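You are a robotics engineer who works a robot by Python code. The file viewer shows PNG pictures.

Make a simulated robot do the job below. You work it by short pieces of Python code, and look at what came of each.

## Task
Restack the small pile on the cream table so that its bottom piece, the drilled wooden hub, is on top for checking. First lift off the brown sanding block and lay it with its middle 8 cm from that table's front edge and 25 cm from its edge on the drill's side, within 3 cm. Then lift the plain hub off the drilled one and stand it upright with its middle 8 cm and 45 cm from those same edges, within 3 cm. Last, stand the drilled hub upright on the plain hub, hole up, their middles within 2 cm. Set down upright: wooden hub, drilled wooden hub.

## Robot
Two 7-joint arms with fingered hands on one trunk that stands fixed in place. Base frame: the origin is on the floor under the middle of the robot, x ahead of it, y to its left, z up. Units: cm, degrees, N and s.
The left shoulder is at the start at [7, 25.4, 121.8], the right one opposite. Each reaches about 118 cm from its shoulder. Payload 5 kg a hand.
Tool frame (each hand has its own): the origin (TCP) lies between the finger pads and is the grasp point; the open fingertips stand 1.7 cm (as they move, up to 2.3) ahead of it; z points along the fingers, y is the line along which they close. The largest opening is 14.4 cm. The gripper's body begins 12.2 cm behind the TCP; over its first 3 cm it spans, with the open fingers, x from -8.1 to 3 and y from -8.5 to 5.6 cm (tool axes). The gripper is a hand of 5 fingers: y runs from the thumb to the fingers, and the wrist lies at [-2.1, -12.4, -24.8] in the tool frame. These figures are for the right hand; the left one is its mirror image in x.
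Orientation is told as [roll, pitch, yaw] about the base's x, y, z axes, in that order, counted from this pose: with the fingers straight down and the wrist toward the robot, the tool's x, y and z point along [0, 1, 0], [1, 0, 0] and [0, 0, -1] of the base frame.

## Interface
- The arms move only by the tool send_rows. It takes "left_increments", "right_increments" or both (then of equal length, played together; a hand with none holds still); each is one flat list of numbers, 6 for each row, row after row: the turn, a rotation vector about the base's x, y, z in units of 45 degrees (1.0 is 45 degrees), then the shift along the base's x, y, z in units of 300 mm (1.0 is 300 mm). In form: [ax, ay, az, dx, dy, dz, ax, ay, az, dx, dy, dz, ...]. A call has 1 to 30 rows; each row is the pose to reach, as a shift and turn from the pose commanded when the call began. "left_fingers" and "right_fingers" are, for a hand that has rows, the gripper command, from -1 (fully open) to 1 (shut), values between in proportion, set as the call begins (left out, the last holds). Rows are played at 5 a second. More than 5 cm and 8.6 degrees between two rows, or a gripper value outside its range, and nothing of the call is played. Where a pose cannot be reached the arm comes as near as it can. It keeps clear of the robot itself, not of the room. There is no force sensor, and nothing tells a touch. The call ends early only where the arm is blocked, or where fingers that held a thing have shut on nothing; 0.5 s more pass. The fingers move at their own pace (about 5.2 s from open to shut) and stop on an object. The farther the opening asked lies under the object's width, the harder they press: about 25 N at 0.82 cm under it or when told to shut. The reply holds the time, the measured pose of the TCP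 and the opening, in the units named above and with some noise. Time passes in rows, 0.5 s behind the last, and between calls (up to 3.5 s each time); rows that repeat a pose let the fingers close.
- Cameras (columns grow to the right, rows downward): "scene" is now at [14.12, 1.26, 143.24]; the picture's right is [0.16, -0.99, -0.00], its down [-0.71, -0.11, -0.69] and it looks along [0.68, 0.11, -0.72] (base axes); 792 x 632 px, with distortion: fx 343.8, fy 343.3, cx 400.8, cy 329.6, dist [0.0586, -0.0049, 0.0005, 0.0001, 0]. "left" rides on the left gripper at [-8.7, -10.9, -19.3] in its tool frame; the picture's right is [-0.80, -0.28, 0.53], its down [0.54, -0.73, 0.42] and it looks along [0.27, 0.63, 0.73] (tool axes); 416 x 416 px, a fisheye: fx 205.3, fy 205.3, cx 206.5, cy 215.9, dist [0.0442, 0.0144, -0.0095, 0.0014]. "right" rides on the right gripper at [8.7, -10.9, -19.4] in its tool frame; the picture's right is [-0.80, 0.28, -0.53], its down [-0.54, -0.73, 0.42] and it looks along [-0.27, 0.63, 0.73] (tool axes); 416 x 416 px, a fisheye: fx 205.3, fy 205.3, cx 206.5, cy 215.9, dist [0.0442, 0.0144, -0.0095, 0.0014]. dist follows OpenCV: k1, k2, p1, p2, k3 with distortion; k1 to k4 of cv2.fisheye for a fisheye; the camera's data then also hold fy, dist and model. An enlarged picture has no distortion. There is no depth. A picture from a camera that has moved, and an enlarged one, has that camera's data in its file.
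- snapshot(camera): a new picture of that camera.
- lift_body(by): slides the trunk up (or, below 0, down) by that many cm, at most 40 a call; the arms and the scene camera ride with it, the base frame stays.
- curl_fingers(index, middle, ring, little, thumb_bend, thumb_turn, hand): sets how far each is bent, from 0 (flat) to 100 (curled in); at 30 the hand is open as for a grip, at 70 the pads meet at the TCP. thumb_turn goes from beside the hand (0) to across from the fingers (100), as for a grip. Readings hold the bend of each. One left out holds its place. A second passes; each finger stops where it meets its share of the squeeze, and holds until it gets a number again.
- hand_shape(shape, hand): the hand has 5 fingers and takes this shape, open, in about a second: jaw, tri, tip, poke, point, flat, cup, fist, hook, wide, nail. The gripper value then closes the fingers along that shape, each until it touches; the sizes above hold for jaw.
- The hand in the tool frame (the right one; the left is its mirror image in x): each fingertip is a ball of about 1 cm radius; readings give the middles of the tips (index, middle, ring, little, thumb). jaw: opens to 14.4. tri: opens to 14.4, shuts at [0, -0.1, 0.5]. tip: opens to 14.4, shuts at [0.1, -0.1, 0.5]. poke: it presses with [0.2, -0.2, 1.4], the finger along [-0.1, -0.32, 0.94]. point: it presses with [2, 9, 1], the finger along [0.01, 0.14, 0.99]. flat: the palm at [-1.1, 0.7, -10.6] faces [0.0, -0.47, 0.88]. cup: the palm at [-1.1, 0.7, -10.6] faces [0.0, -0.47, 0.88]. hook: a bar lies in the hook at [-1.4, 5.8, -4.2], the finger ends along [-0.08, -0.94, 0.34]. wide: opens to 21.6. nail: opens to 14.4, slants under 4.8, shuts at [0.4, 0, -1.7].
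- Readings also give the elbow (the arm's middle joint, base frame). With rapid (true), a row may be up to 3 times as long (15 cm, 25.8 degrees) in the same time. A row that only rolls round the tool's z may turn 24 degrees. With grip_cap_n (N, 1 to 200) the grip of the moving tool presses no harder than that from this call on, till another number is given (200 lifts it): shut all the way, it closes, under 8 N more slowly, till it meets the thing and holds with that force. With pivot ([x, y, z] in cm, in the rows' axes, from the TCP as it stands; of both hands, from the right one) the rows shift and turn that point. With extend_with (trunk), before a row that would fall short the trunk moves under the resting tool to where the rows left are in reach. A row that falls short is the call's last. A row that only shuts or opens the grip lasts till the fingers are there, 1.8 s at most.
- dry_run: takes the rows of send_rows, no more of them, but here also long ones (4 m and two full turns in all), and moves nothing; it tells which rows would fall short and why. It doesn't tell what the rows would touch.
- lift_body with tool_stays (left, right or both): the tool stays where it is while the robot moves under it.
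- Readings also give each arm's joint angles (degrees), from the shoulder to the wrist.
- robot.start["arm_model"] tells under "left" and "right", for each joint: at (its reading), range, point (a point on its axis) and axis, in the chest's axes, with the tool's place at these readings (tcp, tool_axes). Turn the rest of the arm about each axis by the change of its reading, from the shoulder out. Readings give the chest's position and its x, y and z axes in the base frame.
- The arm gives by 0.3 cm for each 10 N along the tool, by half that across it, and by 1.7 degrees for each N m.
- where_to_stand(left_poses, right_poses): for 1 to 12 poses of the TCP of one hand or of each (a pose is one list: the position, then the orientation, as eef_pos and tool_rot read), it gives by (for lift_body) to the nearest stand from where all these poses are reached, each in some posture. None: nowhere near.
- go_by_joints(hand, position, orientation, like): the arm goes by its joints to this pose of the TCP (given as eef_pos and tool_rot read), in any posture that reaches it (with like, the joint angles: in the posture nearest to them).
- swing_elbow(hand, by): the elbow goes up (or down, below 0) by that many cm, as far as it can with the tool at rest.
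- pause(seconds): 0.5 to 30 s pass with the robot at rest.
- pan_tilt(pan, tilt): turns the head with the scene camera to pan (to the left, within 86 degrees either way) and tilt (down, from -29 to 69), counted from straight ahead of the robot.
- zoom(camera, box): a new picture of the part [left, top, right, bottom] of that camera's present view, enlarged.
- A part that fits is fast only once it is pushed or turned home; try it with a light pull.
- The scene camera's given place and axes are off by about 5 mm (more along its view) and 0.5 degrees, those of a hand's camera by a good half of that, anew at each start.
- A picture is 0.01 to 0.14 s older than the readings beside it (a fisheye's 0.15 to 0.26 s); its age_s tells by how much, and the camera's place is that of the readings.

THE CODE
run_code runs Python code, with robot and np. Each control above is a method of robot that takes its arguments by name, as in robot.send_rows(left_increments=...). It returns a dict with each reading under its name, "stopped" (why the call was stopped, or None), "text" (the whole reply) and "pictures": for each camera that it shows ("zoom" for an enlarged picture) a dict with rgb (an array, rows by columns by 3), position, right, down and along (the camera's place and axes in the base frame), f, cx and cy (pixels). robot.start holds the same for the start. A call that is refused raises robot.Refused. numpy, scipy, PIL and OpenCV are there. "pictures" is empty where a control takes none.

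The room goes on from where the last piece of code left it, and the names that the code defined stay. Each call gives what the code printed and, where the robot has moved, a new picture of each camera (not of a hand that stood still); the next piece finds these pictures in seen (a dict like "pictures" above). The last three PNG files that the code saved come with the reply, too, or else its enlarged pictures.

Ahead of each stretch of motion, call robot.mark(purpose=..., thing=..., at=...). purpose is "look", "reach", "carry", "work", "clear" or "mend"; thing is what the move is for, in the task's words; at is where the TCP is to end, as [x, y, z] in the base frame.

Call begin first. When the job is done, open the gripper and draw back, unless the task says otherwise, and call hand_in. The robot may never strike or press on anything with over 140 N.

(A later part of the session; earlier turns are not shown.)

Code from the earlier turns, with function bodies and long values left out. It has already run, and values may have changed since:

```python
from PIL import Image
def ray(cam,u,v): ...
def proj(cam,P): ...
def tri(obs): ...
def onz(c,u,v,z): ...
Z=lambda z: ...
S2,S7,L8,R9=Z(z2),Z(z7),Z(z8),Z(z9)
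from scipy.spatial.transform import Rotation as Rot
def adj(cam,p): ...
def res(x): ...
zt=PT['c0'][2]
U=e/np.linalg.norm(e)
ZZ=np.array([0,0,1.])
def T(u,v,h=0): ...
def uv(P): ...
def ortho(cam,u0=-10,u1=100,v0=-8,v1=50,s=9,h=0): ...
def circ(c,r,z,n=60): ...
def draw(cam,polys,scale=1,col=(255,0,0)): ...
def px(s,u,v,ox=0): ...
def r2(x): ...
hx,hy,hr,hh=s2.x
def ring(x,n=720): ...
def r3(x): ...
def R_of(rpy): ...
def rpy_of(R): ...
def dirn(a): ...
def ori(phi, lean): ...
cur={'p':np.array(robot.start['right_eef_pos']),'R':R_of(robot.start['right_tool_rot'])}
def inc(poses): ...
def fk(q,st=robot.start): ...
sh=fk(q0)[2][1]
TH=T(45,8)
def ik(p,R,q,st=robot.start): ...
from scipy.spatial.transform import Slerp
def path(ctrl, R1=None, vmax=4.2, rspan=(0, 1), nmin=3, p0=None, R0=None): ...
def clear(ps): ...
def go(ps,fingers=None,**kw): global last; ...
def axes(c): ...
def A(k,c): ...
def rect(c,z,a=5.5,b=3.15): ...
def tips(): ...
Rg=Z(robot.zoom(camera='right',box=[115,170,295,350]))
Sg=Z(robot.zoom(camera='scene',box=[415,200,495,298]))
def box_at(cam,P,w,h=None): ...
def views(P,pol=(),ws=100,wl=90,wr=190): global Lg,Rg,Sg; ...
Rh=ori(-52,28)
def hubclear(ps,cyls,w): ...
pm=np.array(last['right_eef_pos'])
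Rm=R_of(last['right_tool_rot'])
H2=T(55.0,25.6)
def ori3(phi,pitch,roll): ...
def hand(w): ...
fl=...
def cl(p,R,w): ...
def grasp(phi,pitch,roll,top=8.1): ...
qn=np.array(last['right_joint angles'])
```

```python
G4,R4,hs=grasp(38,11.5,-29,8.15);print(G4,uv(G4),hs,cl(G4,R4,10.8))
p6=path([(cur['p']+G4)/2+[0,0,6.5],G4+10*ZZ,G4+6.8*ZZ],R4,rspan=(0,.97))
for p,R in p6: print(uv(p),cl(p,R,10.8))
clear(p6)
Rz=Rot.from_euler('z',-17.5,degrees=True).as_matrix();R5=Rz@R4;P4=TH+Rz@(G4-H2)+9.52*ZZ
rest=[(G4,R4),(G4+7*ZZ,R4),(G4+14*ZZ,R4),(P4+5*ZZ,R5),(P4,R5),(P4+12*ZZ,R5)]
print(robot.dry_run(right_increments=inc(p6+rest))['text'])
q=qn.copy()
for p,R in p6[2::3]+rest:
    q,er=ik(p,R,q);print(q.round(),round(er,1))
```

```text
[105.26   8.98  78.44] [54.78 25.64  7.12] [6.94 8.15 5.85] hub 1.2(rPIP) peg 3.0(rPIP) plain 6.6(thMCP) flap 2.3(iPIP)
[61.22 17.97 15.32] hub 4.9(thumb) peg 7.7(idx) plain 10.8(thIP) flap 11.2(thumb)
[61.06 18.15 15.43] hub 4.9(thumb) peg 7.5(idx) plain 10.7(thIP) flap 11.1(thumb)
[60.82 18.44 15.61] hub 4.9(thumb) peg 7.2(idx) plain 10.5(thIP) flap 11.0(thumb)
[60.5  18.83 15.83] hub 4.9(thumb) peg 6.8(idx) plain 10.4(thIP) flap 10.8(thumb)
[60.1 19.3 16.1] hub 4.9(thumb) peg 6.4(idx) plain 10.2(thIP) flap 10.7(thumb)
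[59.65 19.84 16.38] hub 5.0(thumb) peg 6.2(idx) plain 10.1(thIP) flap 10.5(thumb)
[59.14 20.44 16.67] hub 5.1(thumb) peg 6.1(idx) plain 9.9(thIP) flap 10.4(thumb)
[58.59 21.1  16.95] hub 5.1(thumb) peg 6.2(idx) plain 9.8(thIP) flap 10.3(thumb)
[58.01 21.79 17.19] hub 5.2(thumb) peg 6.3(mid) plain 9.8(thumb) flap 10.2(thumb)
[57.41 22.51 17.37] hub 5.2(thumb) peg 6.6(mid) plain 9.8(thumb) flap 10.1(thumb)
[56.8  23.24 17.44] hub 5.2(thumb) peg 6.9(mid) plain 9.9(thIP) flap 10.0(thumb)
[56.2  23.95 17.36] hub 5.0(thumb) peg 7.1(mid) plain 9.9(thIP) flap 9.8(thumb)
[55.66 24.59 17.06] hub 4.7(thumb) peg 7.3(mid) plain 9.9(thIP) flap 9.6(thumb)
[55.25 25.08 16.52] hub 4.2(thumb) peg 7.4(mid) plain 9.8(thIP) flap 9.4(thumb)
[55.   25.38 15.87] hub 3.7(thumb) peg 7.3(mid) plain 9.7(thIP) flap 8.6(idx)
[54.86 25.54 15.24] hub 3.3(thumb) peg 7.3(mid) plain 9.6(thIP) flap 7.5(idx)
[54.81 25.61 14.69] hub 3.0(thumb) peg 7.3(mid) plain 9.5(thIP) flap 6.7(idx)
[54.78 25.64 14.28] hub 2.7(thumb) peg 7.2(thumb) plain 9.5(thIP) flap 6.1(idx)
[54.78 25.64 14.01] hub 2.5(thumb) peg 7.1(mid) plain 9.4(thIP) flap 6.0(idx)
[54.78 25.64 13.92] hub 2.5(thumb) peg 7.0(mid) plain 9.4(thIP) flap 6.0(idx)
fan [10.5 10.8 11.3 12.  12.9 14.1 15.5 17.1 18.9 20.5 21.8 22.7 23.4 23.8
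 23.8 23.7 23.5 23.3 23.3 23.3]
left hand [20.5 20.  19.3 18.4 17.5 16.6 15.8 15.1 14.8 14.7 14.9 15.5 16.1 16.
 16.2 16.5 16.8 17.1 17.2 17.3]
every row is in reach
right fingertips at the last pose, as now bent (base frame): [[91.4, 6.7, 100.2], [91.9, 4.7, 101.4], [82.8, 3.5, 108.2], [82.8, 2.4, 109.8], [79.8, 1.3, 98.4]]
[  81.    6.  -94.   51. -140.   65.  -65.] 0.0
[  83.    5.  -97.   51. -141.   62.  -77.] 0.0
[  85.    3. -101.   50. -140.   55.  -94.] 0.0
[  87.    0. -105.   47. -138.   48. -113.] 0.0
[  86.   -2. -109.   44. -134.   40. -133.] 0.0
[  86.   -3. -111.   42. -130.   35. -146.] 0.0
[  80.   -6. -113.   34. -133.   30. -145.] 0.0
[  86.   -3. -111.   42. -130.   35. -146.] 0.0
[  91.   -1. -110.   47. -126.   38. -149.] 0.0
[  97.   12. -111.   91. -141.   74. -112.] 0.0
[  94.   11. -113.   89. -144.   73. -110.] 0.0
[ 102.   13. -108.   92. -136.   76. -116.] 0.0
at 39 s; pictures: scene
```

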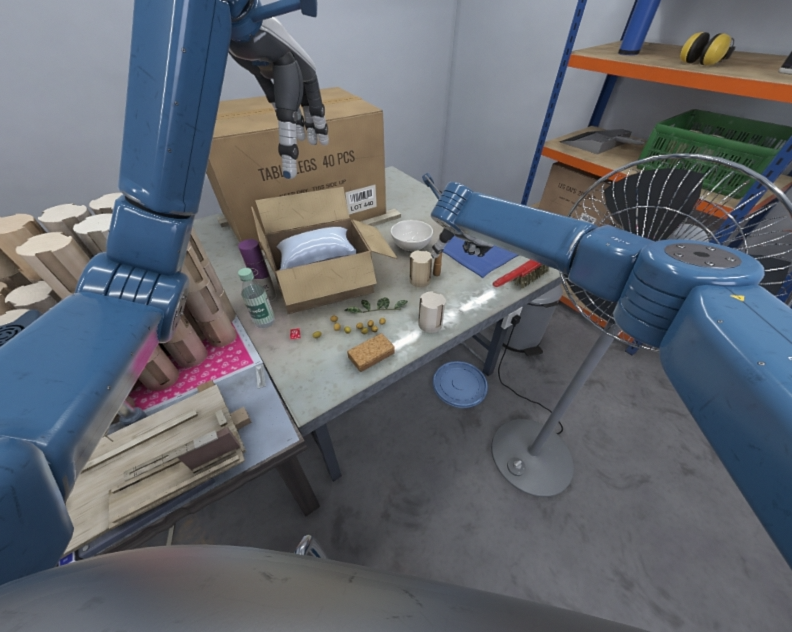

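```python
robot.mark(purpose='reach',thing='drilled wooden hub',at=[float(a) for a in G4])
go(p6);tips()
views(H2+9*ZZ,[circ(H2,hr,zt),circ(H2,hr,zt+9.55),circ(T(61.8,25.22),1.1,zt+11),circ(TH,hr,zt+9.55)],ws=110,wl=100,wr=200)
```

```text
stopped None cmd [105.26   8.98  85.24] [-29.  -11.5  38. ]
  time 43.5
  right_eef_pos [105.12, 9.1, 85.3]
  right_tool_rot [-29.2, -11.4, 38.1]
  right_grip_width 10.84
  right_fingertips [[1.18, 6.46, 0.61], [-1.15, 6.41, 0.59], [-3.54, -1.01, -7.91], [-5.07, -1.09, -8.73], [0.02, -6.5, 0.36]]
  right_bend [40.0, 40.0, 95.0, 96.0, 40.0, 99.0]
  right_joint angles [83.3, -0.6, -102.4, 45.7, -138.1, 38.9, -148.1]
  right_elbow [53.48, -21.38, 115.66]
  left_eef_pos [80.44, 29.23, 118.75]
  chest position [0.93, 0.27, 121.75]
tips uvh [[54.64 32.22 14.17]
 [56.62 31.71 15.29]
 [54.   19.35 12.38]]
v13.png
at 44 s; pictures: scene, right
```

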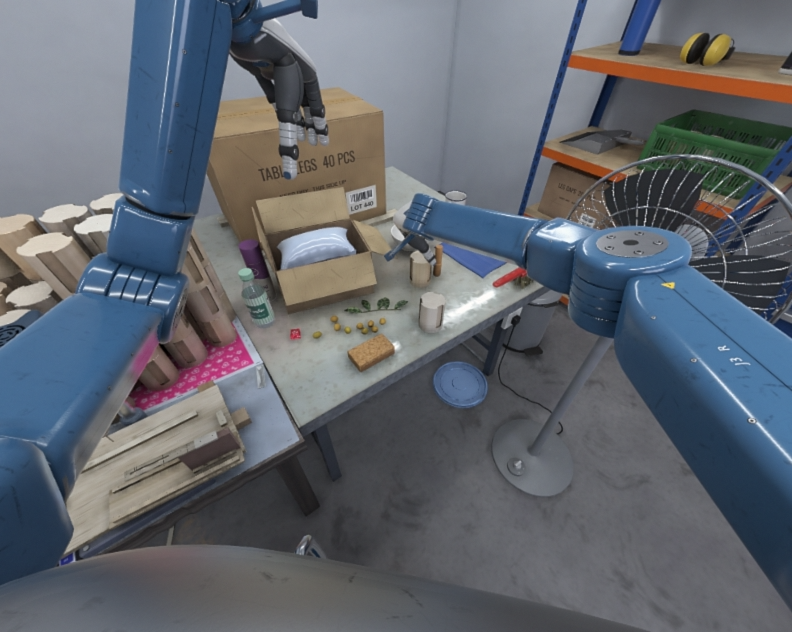

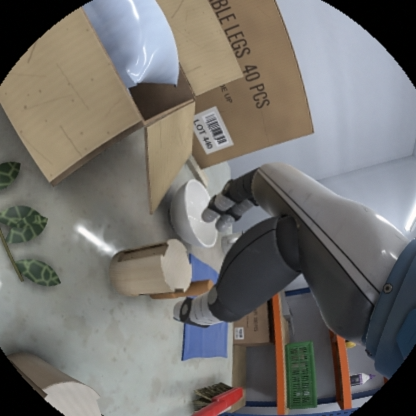

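View /workdir/runs/start0/v13.png

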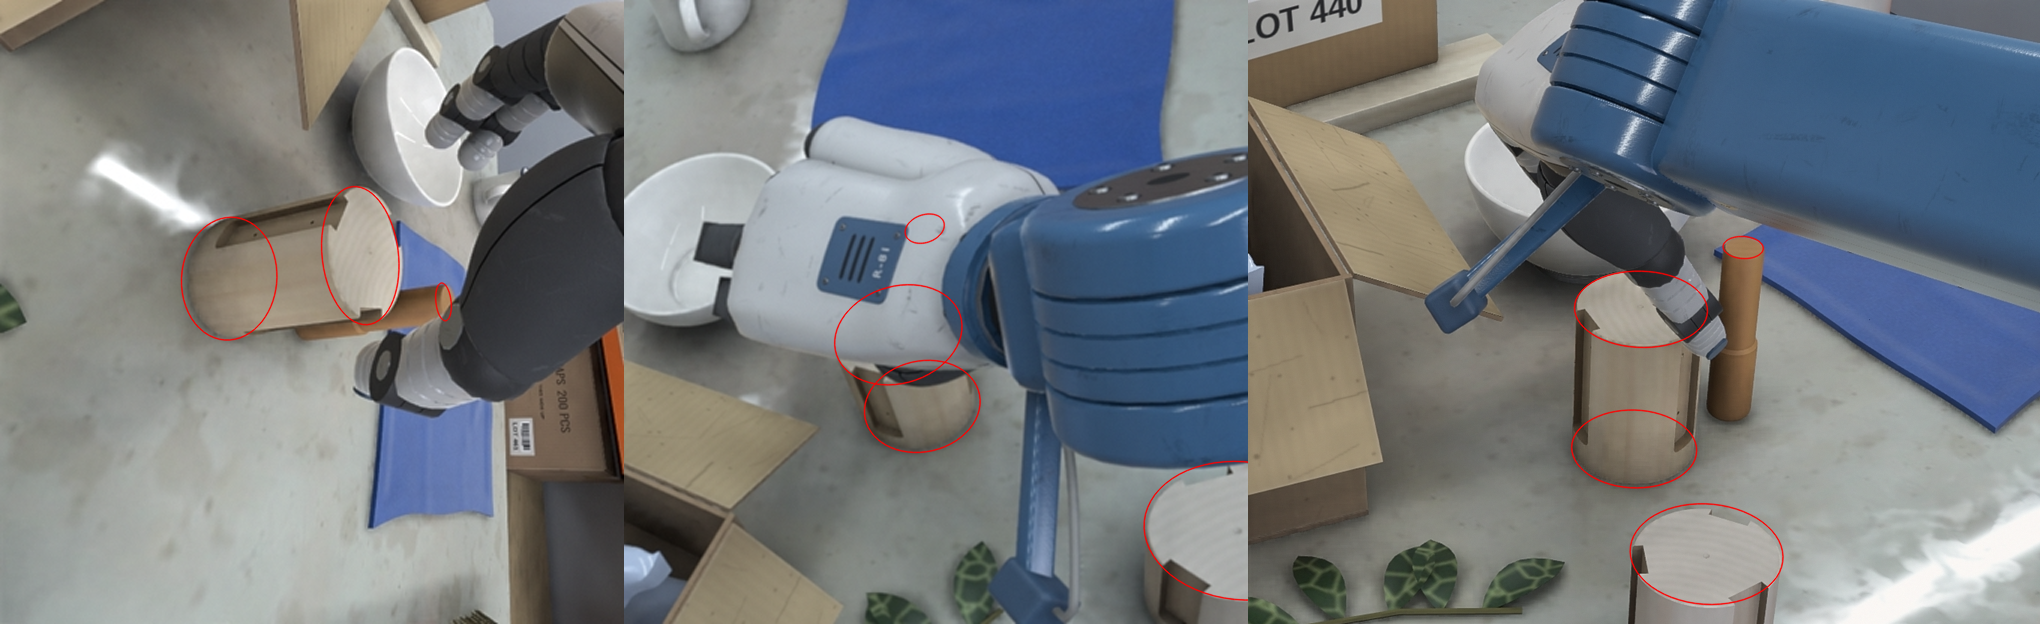

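```python
G4=G4+0.1*U
go(path([G4],vmax=1.6));tips()
views(H2+7*ZZ,[circ(H2,hr,zt),circ(H2,hr,zt+9.55),circ(T(61.8,25.22),1.1,zt+11)],ws=100,wl=100,wr=200)
```

```text
stopped None cmd [105.33   8.91  78.44] [-29.  -11.5  38. ]
  time 45.3
  right_eef_pos [105.07, 8.93, 78.35]
  right_tool_rot [-29.1, -11.4, 38.0]
  right_grip_width 10.84
  right_fingertips [[1.18, 6.46, 0.61], [-1.15, 6.41, 0.59], [-3.54, -1.01, -7.91], [-5.07, -1.09, -8.73], [0.02, -6.5, 0.36]]
  right_bend [40.0, 40.0, 95.0, 96.0, 40.0, 99.0]
  right_joint angles [78.4, -3.5, -104.3, 38.8, -141.1, 34.0, -146.0]
  right_elbow [52.42, -19.22, 111.49]
  left_eef_pos [80.45, 29.23, 118.75]
  chest position [0.94, 0.28, 121.75]
tips uvh [[54.74 32.07  7.22]
 [56.72 31.55  8.34]
 [54.08 19.19  5.43]]
v14.png
at 45 s; pictures: scene, right
```

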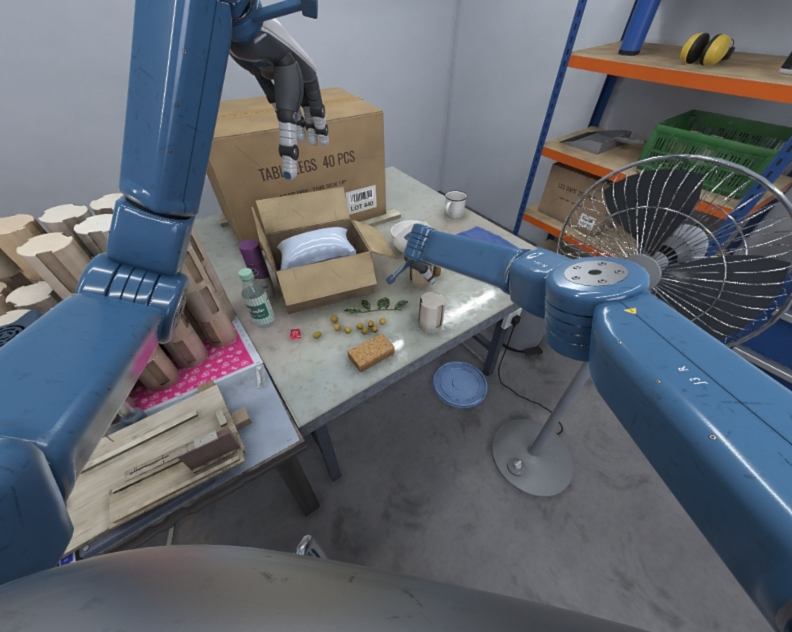

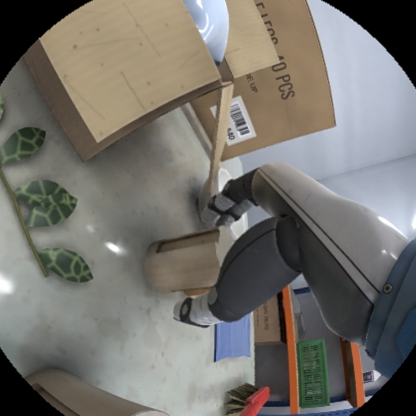

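View /workdir/runs/start0/v14.png

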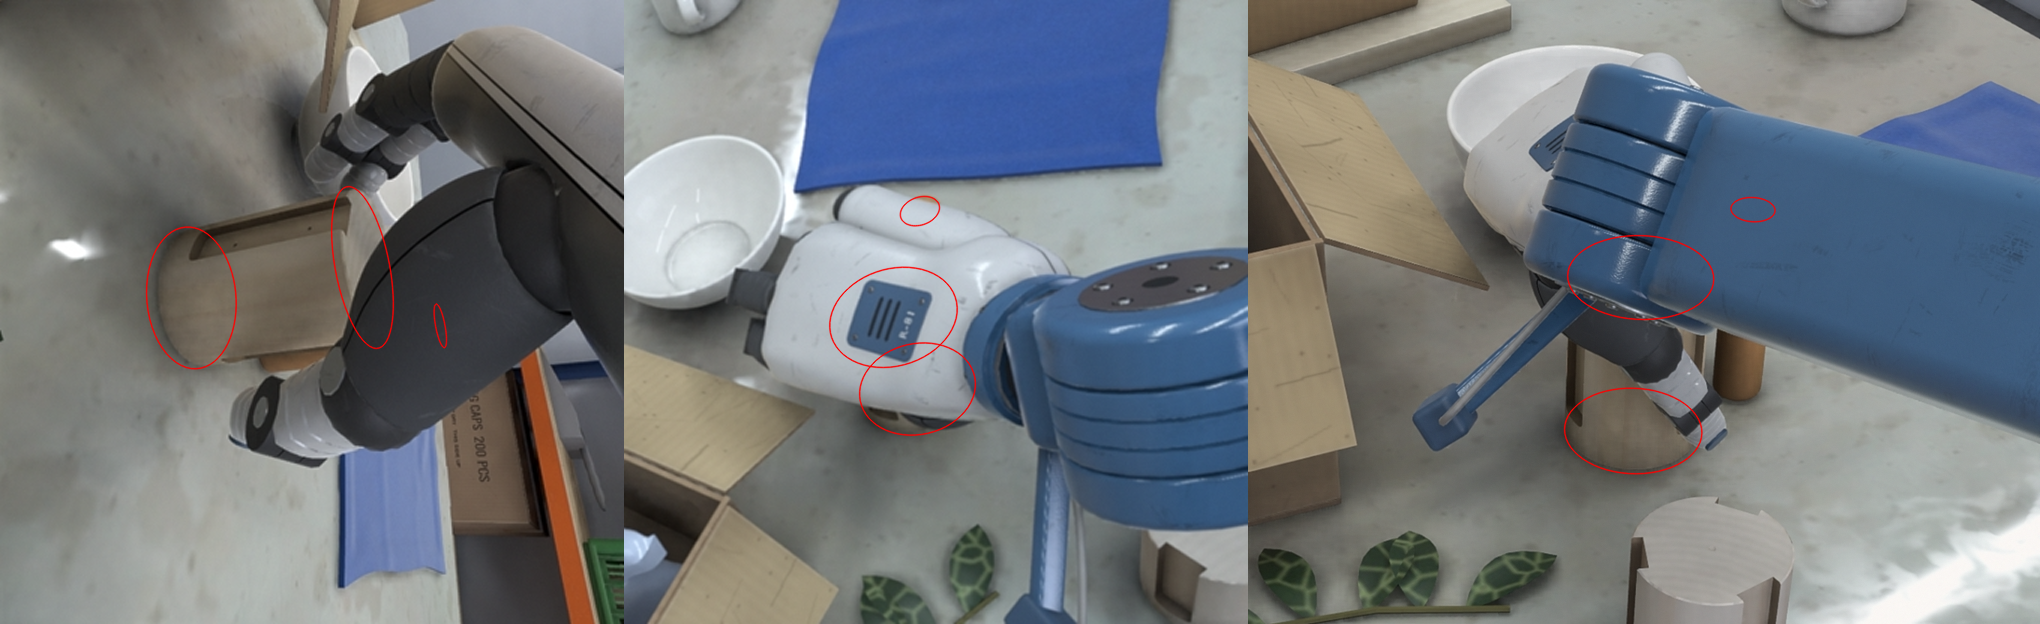

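```python
go([(G4,R4)],fingers=1,grip_cap_n=18);tips()
views(H2+7*ZZ,[circ(H2,hr,zt),circ(H2,hr,zt+9.55),circ(T(61.8,25.22),1.3,zt)],ws=100,wl=100,wr=200)
```

```text
stopped None cmd [105.33   8.91  78.44] [-29.  -11.5  38. ]
  time 47.8
  right_eef_pos [104.98, 8.84, 78.42]
  right_tool_rot [-29.1, -11.3, 38.0]
  right_grip_width 6.28
  right_fingertips [[1.31, 3.81, 0.53], [-1.15, 4.07, 0.46], [-3.42, -1.03, -8.53], [-5.07, -1.05, -9.42], [0.02, -4.52, 0.33]]
  right_bend [54.0, 53.0, 98.0, 100.0, 53.0, 100.0]
  right_joint angles [78.5, -3.5, -104.3, 38.8, -141.0, 34.0, -146.2]
  right_elbow [52.39, -18.9, 111.59]
  left_eef_pos [80.44, 29.22, 118.75]
  chest position [0.93, 0.27, 121.75]
tips uvh [[54.27 29.38  6.77]
 [56.38 29.13  8.05]
 [54.3  20.99  5.92]]
v15.png
at 48 s; pictures: scene, right
```

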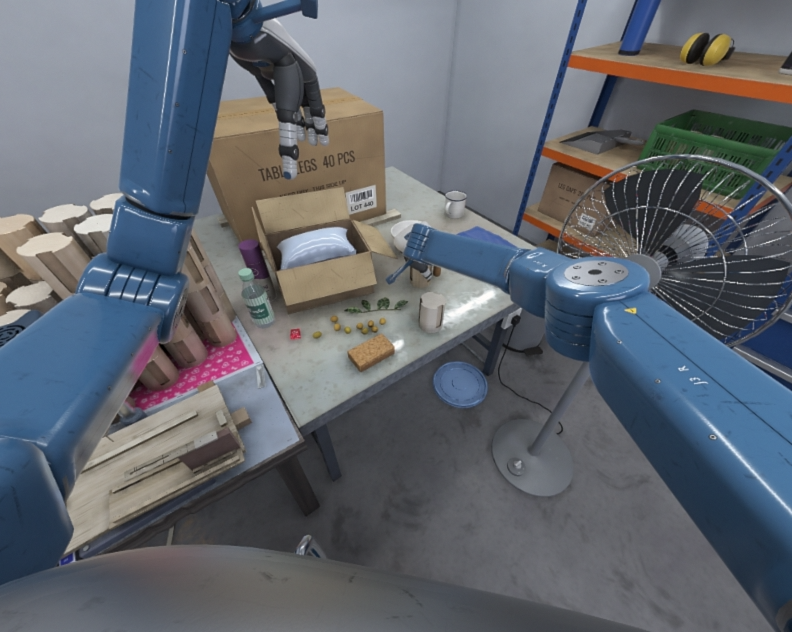

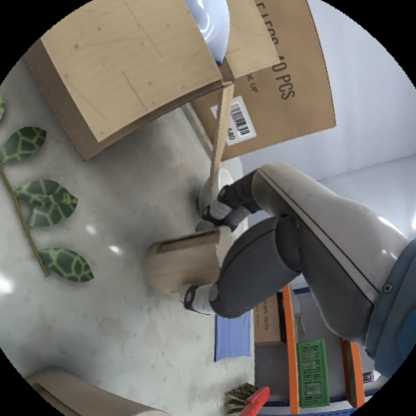

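View /workdir/runs/start0/v15.png

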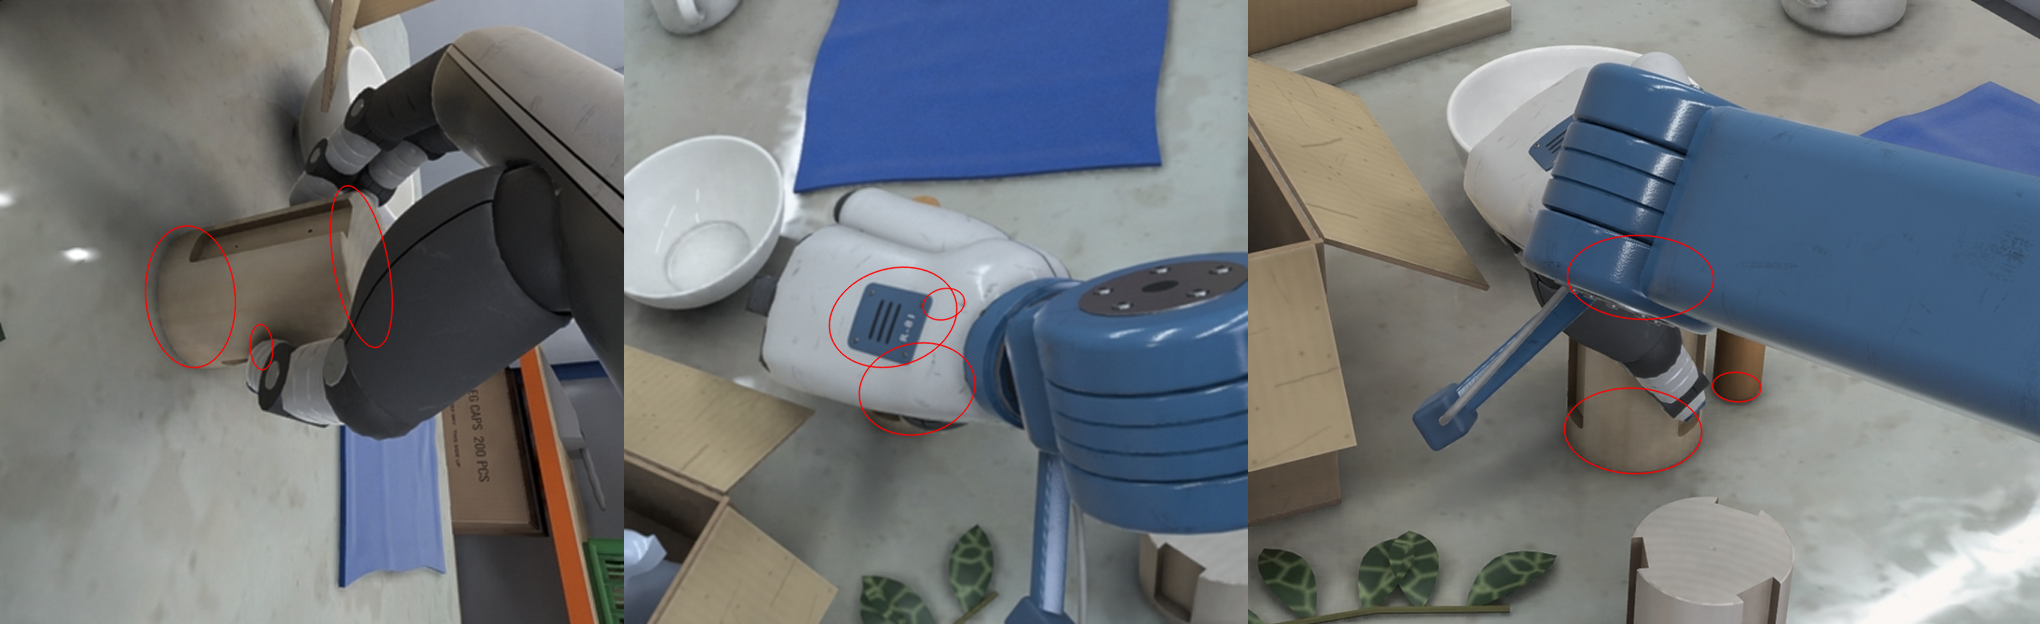

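```python
P4=TH+Rz@(G4-H2)+9.52*ZZ;dd=P4-G4;dd[2]=0
p7=path([G4+6*ZZ,G4+14.5*ZZ+0.25*dd,P4+6*ZZ-0.05*dd,P4+3*ZZ],R5,vmax=3.0,rspan=(.25,.9))
print(np.array([[np.linalg.norm((p-P4)[:2]),(p-G4)[2]] for p,_ in p7]).T);clear(p7)
d=robot.dry_run(right_increments=inc(p7));assert 'every row' in d['text'],d['text']
assert all((p-G4)[2]>12 for p,_ in p7 if np.linalg.norm((p-P4)[:2])<11)
robot.mark(purpose='carry',thing='drilled wooden hub',at=[float(a) for a in P4])
go(p7);tips()
views(TH+11*ZZ,[circ(TH,hr,zt+a) for a in(0,9.52,12.52,22.04)],ws=100,wl=110,wr=220)
```

```text
[[20.2  20.17 20.05 19.74 19.14 18.12 16.55 14.25 11.56  8.82  6.21  3.88
   1.98  0.7   0.13  0.  ]
 [ 0.35  1.33  2.84  4.79  7.05  9.45 11.74 13.45 14.46 14.95 15.08 14.94
  14.45 13.63 12.84 12.52]]
fan [22.9 22.9 23.  23.1 23.3 24.2 25.1 24.6 24.3 24.4 24.9 24.5 23.6 23.3
 23.1 23.1]
left hand [21.2 20.6 19.6 18.6 17.6 16.3 15.4 15.4 14.8 14.2 13.9 13.9 14.2 15.
 15.5 15.7]
stopped None cmd [85.84  3.58 90.96] [-29.  -11.5  20.5]
  time 52.1
  right_eef_pos [85.61, 3.7, 91.06]
  right_tool_rot [-29.0, -11.5, 20.3]
  right_grip_width 6.24
  right_fingertips [[1.26, 3.83, 0.69], [-1.15, 4.07, 0.46], [-3.5, -0.61, -9.31], [-5.2, -0.72, -9.97], [0.07, -4.66, 0.38]]
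  right_bend [54.0, 53.0, 100.0, 100.0, 53.0, 100.0]
  right_joint angles [90.4, 13.8, -103.0, 91.6, -147.3, 78.9, -116.9]
  right_elbow [53.1, -33.19, 120.82]
  left_eef_pos [80.44, 29.23, 118.74]
  chest position [0.8, 0.21, 121.35]
tips uvh [[45.61 11.95 19.31]
 [47.41 11.09 20.7 ]
 [42.89  3.86 18.45]]
v16.png
at 52 s; pictures: scene, right
```

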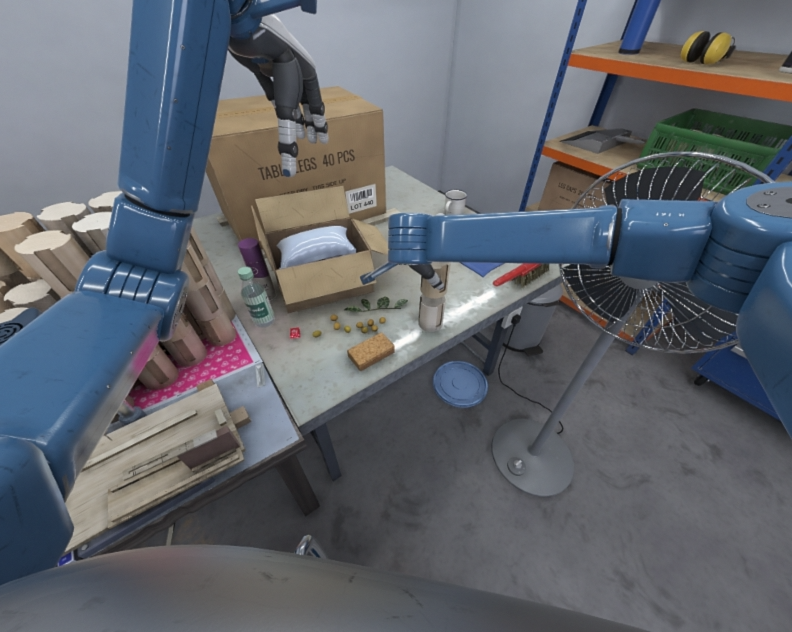

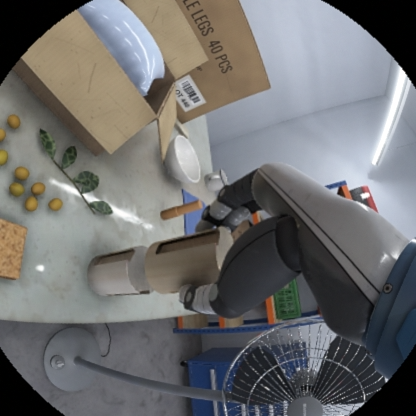

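View /workdir/runs/start0/v16.png

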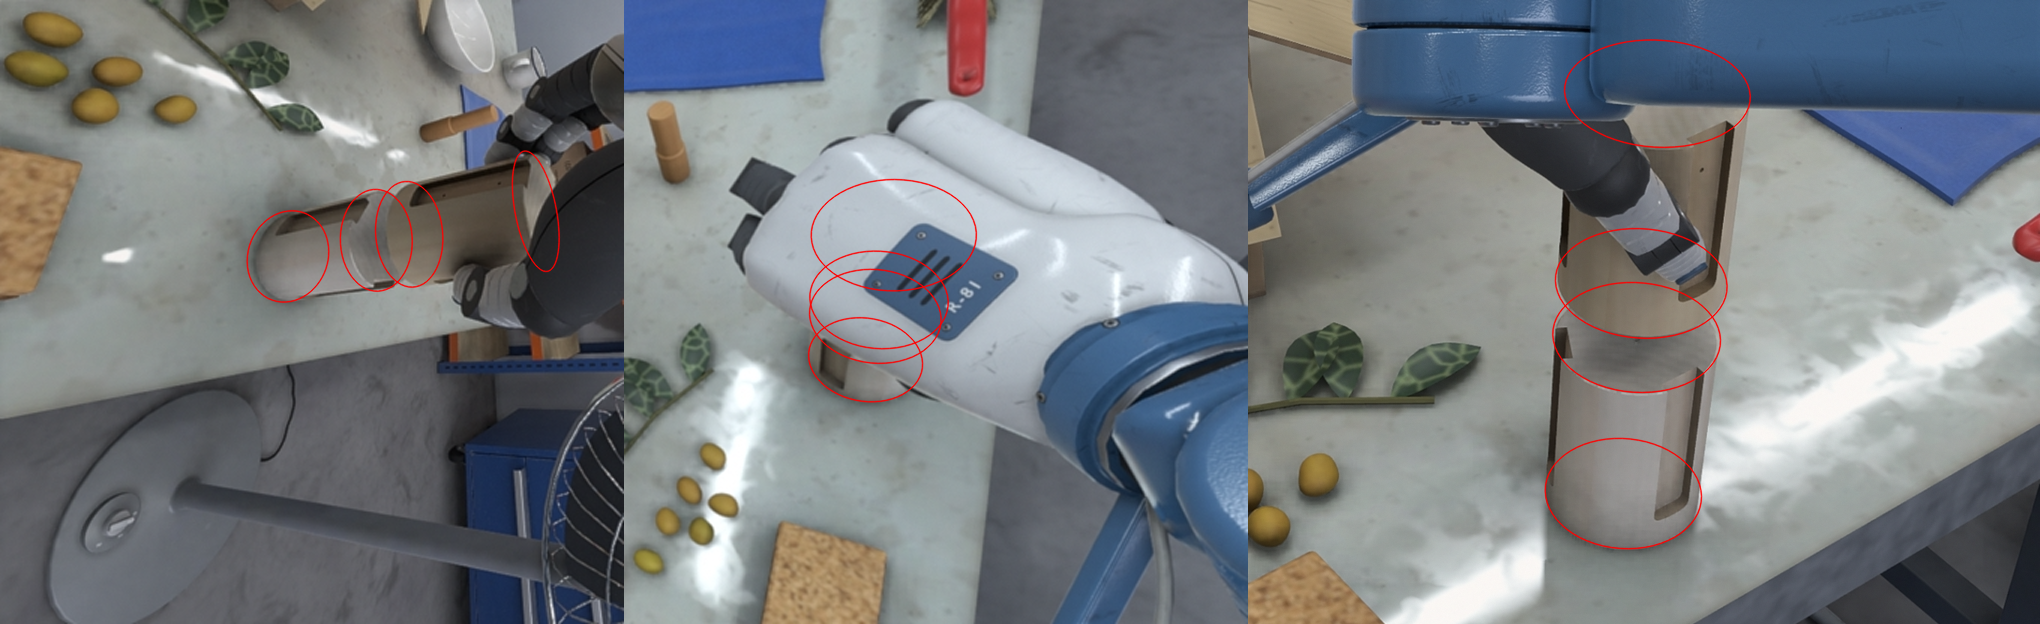

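```python
go(path([P4+0.05*U-0.17*ZZ],vmax=1.0));tips()
views(TH+11*ZZ,[circ(TH,hr,zt+a) for a in(0,19.04)],ws=90,wl=110,wr=200)
```

```text
stopped None cmd [85.88  3.54 87.79] [-29.  -11.5  20.5]
  time 53.4
  right_eef_pos [85.68, 3.66, 87.81]
  right_tool_rot [-29.0, -11.6, 20.3]
  right_grip_width 6.24
  right_fingertips [[1.26, 3.83, 0.69], [-1.15, 4.07, 0.46], [-3.5, -0.61, -9.31], [-5.2, -0.72, -9.97], [0.07, -4.66, 0.38]]
  right_bend [54.0, 53.0, 100.0, 100.0, 53.0, 100.0]
  right_joint angles [88.5, 13.3, -104.4, 90.4, -149.4, 77.8, -115.3]
  right_elbow [53.47, -32.68, 119.24]
  left_eef_pos [80.45, 29.23, 118.75]
  chest position [0.81, 0.22, 121.35]
tips uvh [[45.69 11.97 16.07]
 [47.49 11.11 17.46]
 [42.96  3.89 15.2 ]]
v17.png
at 53 s; pictures: scene, right
```

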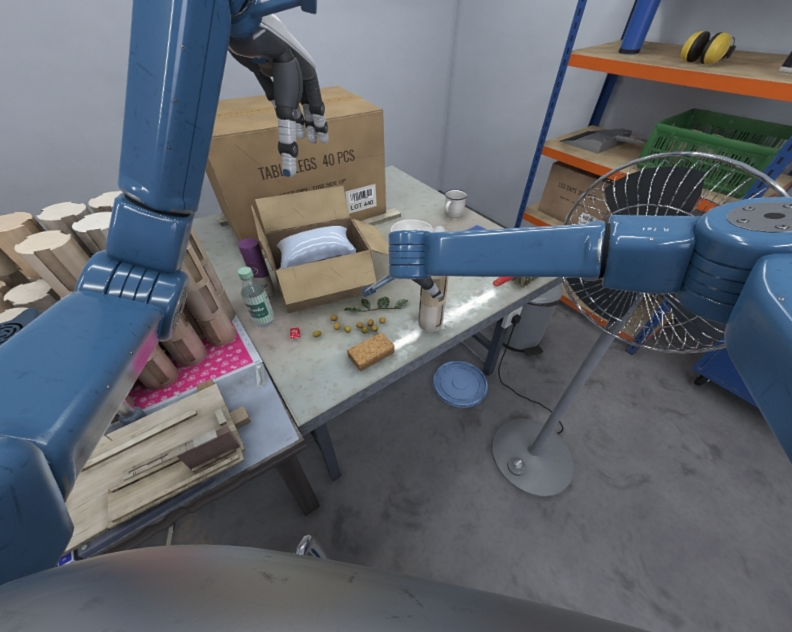

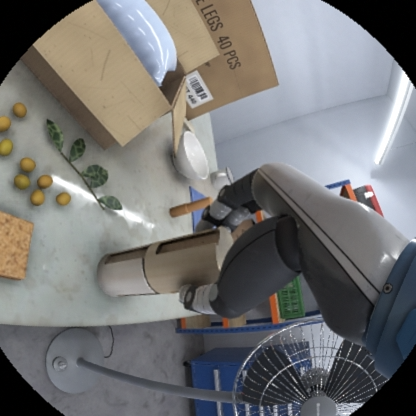

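View /workdir/runs/start0/v17.png

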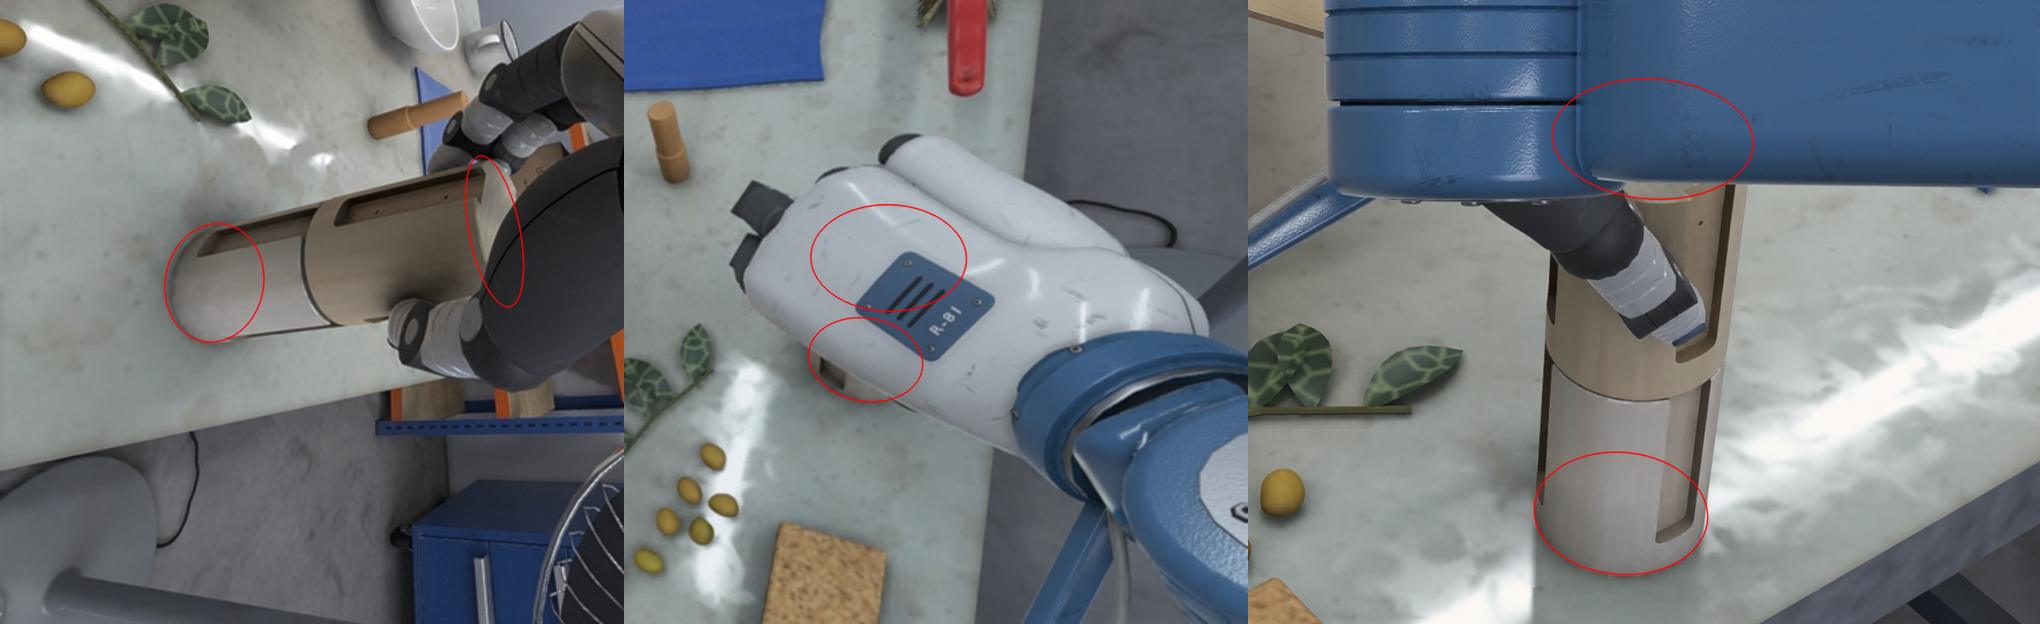

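```python
c0=cur['p']-0.1*ZZ;E=np.array([80.,-4.,105.])
robot.mark(purpose='clear',thing='drilled wooden hub',at=[float(a) for a in E])
go([(c0,R5),(c0,R5)],fingers=-0.55);tips()
views(TH+11*ZZ,[circ(TH,hr,zt+a) for a in(0,19.04)],ws=90,wl=110,wr=200)
p8=path([c0+5*ZZ,c0+11*ZZ,E],vmax=3.0);clear(p8);hubclear(p8,[(TH,3.6,19.05)],last['right_grip_width']);print(robot.dry_run(right_increments=inc(p8))['text'])
```

```text
stopped None cmd [85.88  3.54 87.69] [-29.  -11.5  20.5]
  time 54.3
  right_eef_pos [85.67, 3.61, 87.84]
  right_tool_rot [-29.0, -11.5, 20.3]
  right_grip_width 6.78
  right_fingertips [[1.36, 4.06, 0.58], [-1.18, 4.45, 0.63], [-3.5, -0.61, -9.31], [-5.2, -0.72, -9.97], [-0.04, -4.82, 0.44]]
  right_bend [53.0, 51.0, 100.0, 100.0, 50.0, 100.0]
  right_joint angles [88.4, 13.3, -104.5, 90.3, -149.4, 77.6, -115.3]
  right_elbow [53.42, -32.79, 119.37]
  left_eef_pos [80.47, 29.13, 118.74]
  chest position [0.78, 0.21, 121.35]
tips uvh [[45.68 12.18 16.19]
 [47.78 11.38 17.43]
 [43.04  3.65 15.2 ]]
v18.png
fan [23.1 23.1 23.  23.1 23.  21.9 20.7 19.6 18.8 18.3 18.1]
left hand [16.7 16.2 15.5 14.8 14.3 14.1 14.1 14.4 15.  15.5 15.7]
[-0.7 -0.7 -0.7  1.4  4.2  6.8  9.3 10.9 12.1 13.  13.3]
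every row is in reach
right fingertips at the last pose, as now bent (base frame): [[85.6, -1.0, 105.3], [86.1, -3.0, 106.4], [76.9, -4.1, 113.5], [76.8, -5.3, 114.9], [73.9, -6.4, 103.4]]
at 55 s; pictures: scene, right
```

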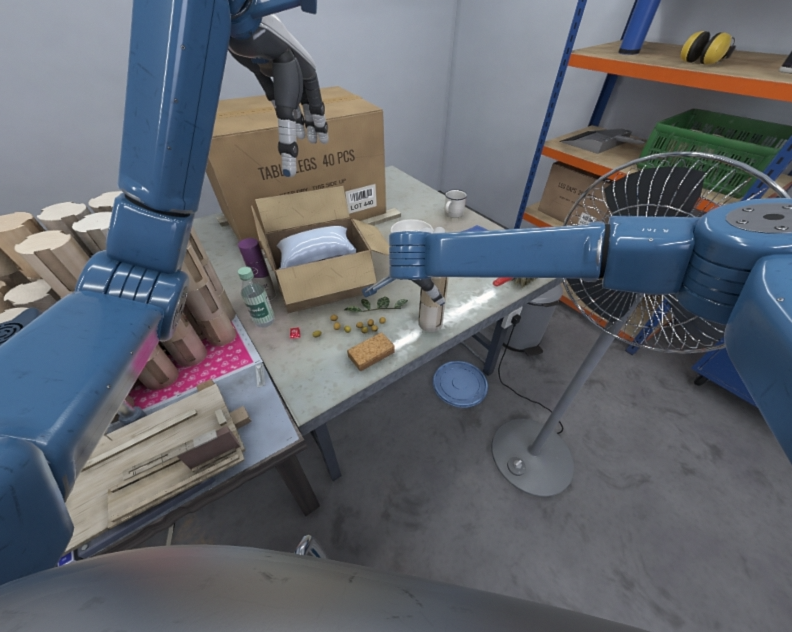

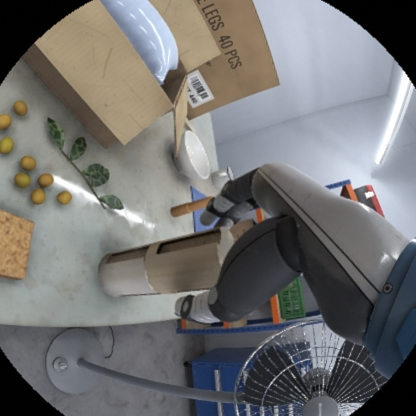

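View /workdir/runs/start0/v18.png

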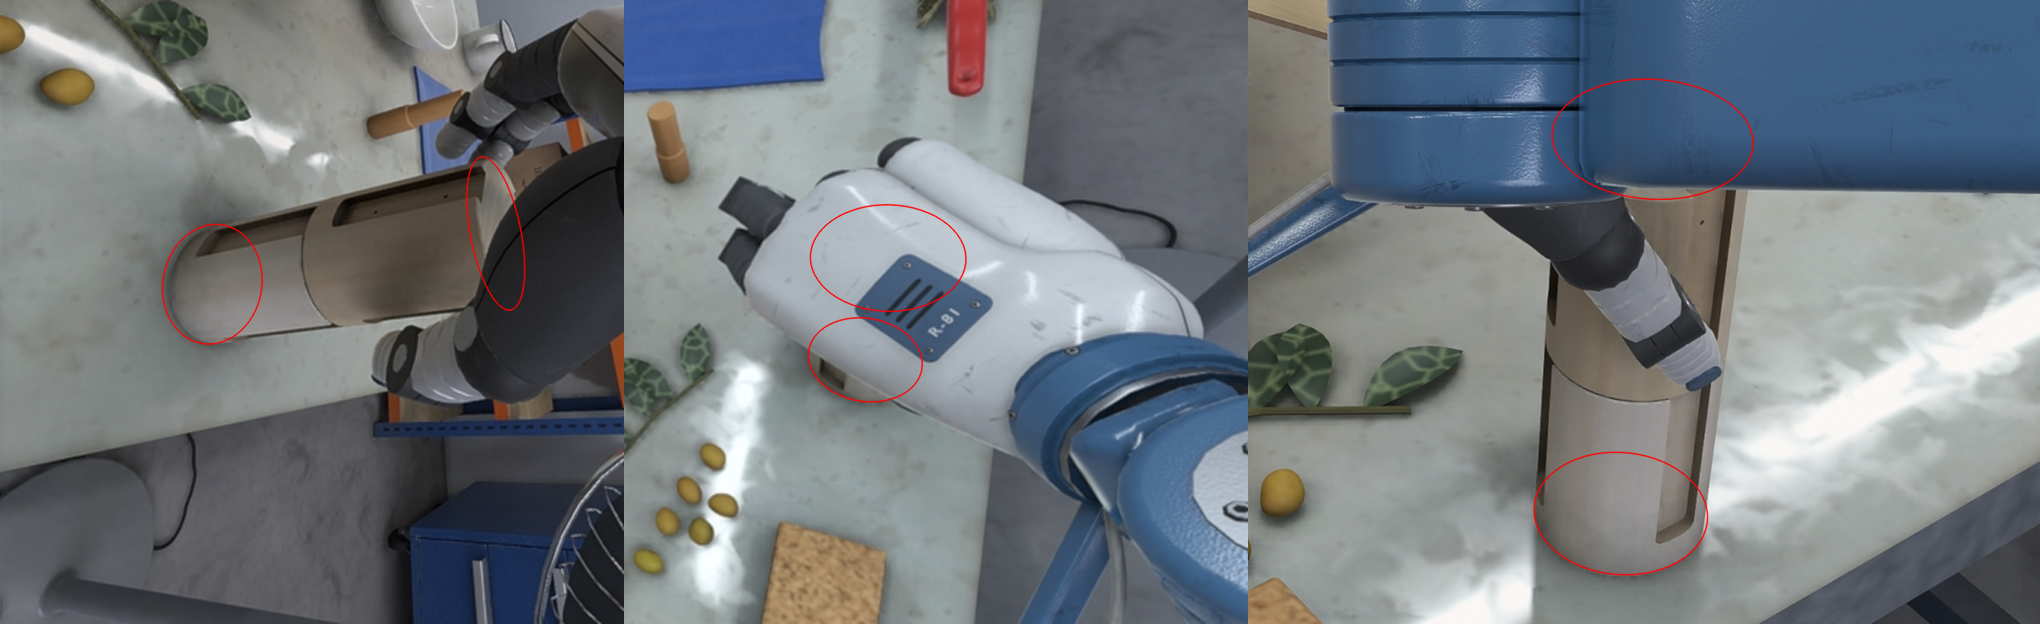

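```python
go(p8,fingers=-1)
Sf=A('S',Z(robot.zoom(camera='scene',box=[335,255,475,380])));Lf2=A('L',Z(robot.zoom(camera='left',box=[300,170,390,310])))
views(TH+12*ZZ,[],ws=75,wl=70,wr=130)
Image.fromarray(np.hstack([Sf['rgb'][:624],draw(Lf2,[],1.5)])).save('fin.png')
Sw=Z(robot.zoom(camera='scene',box=[200,140,600,460]))
Image.fromarray(np.hstack([S2['rgb'],Sw['rgb']])).save('cmp.png')
```

```text
stopped None cmd [ 80.  -4. 105.] [-29.  -11.5  20.5]
  time 57.6
  right_eef_pos [79.89, -4.02, 105.06]
  right_tool_rot [-29.0, -11.6, 20.5]
  right_grip_width 14.37
  right_fingertips [[1.28, 8.2, 0.52], [-1.23, 8.09, 0.6], [-3.58, -0.99, -7.82], [-5.22, -1.12, -8.82], [0.1, -8.31, 0.23]]
  right_bend [30.0, 30.0, 95.0, 96.0, 31.0, 97.0]
  right_joint angles [101.0, 25.7, -97.8, 108.3, -137.8, 85.8, -120.7]
  right_elbow [50.17, -42.44, 129.08]
  left_eef_pos [80.49, 29.13, 118.74]
  chest position [0.76, 0.17, 121.3]
v19.png
at 58 s; pictures: scene, right, fin.png, cmp.png
```

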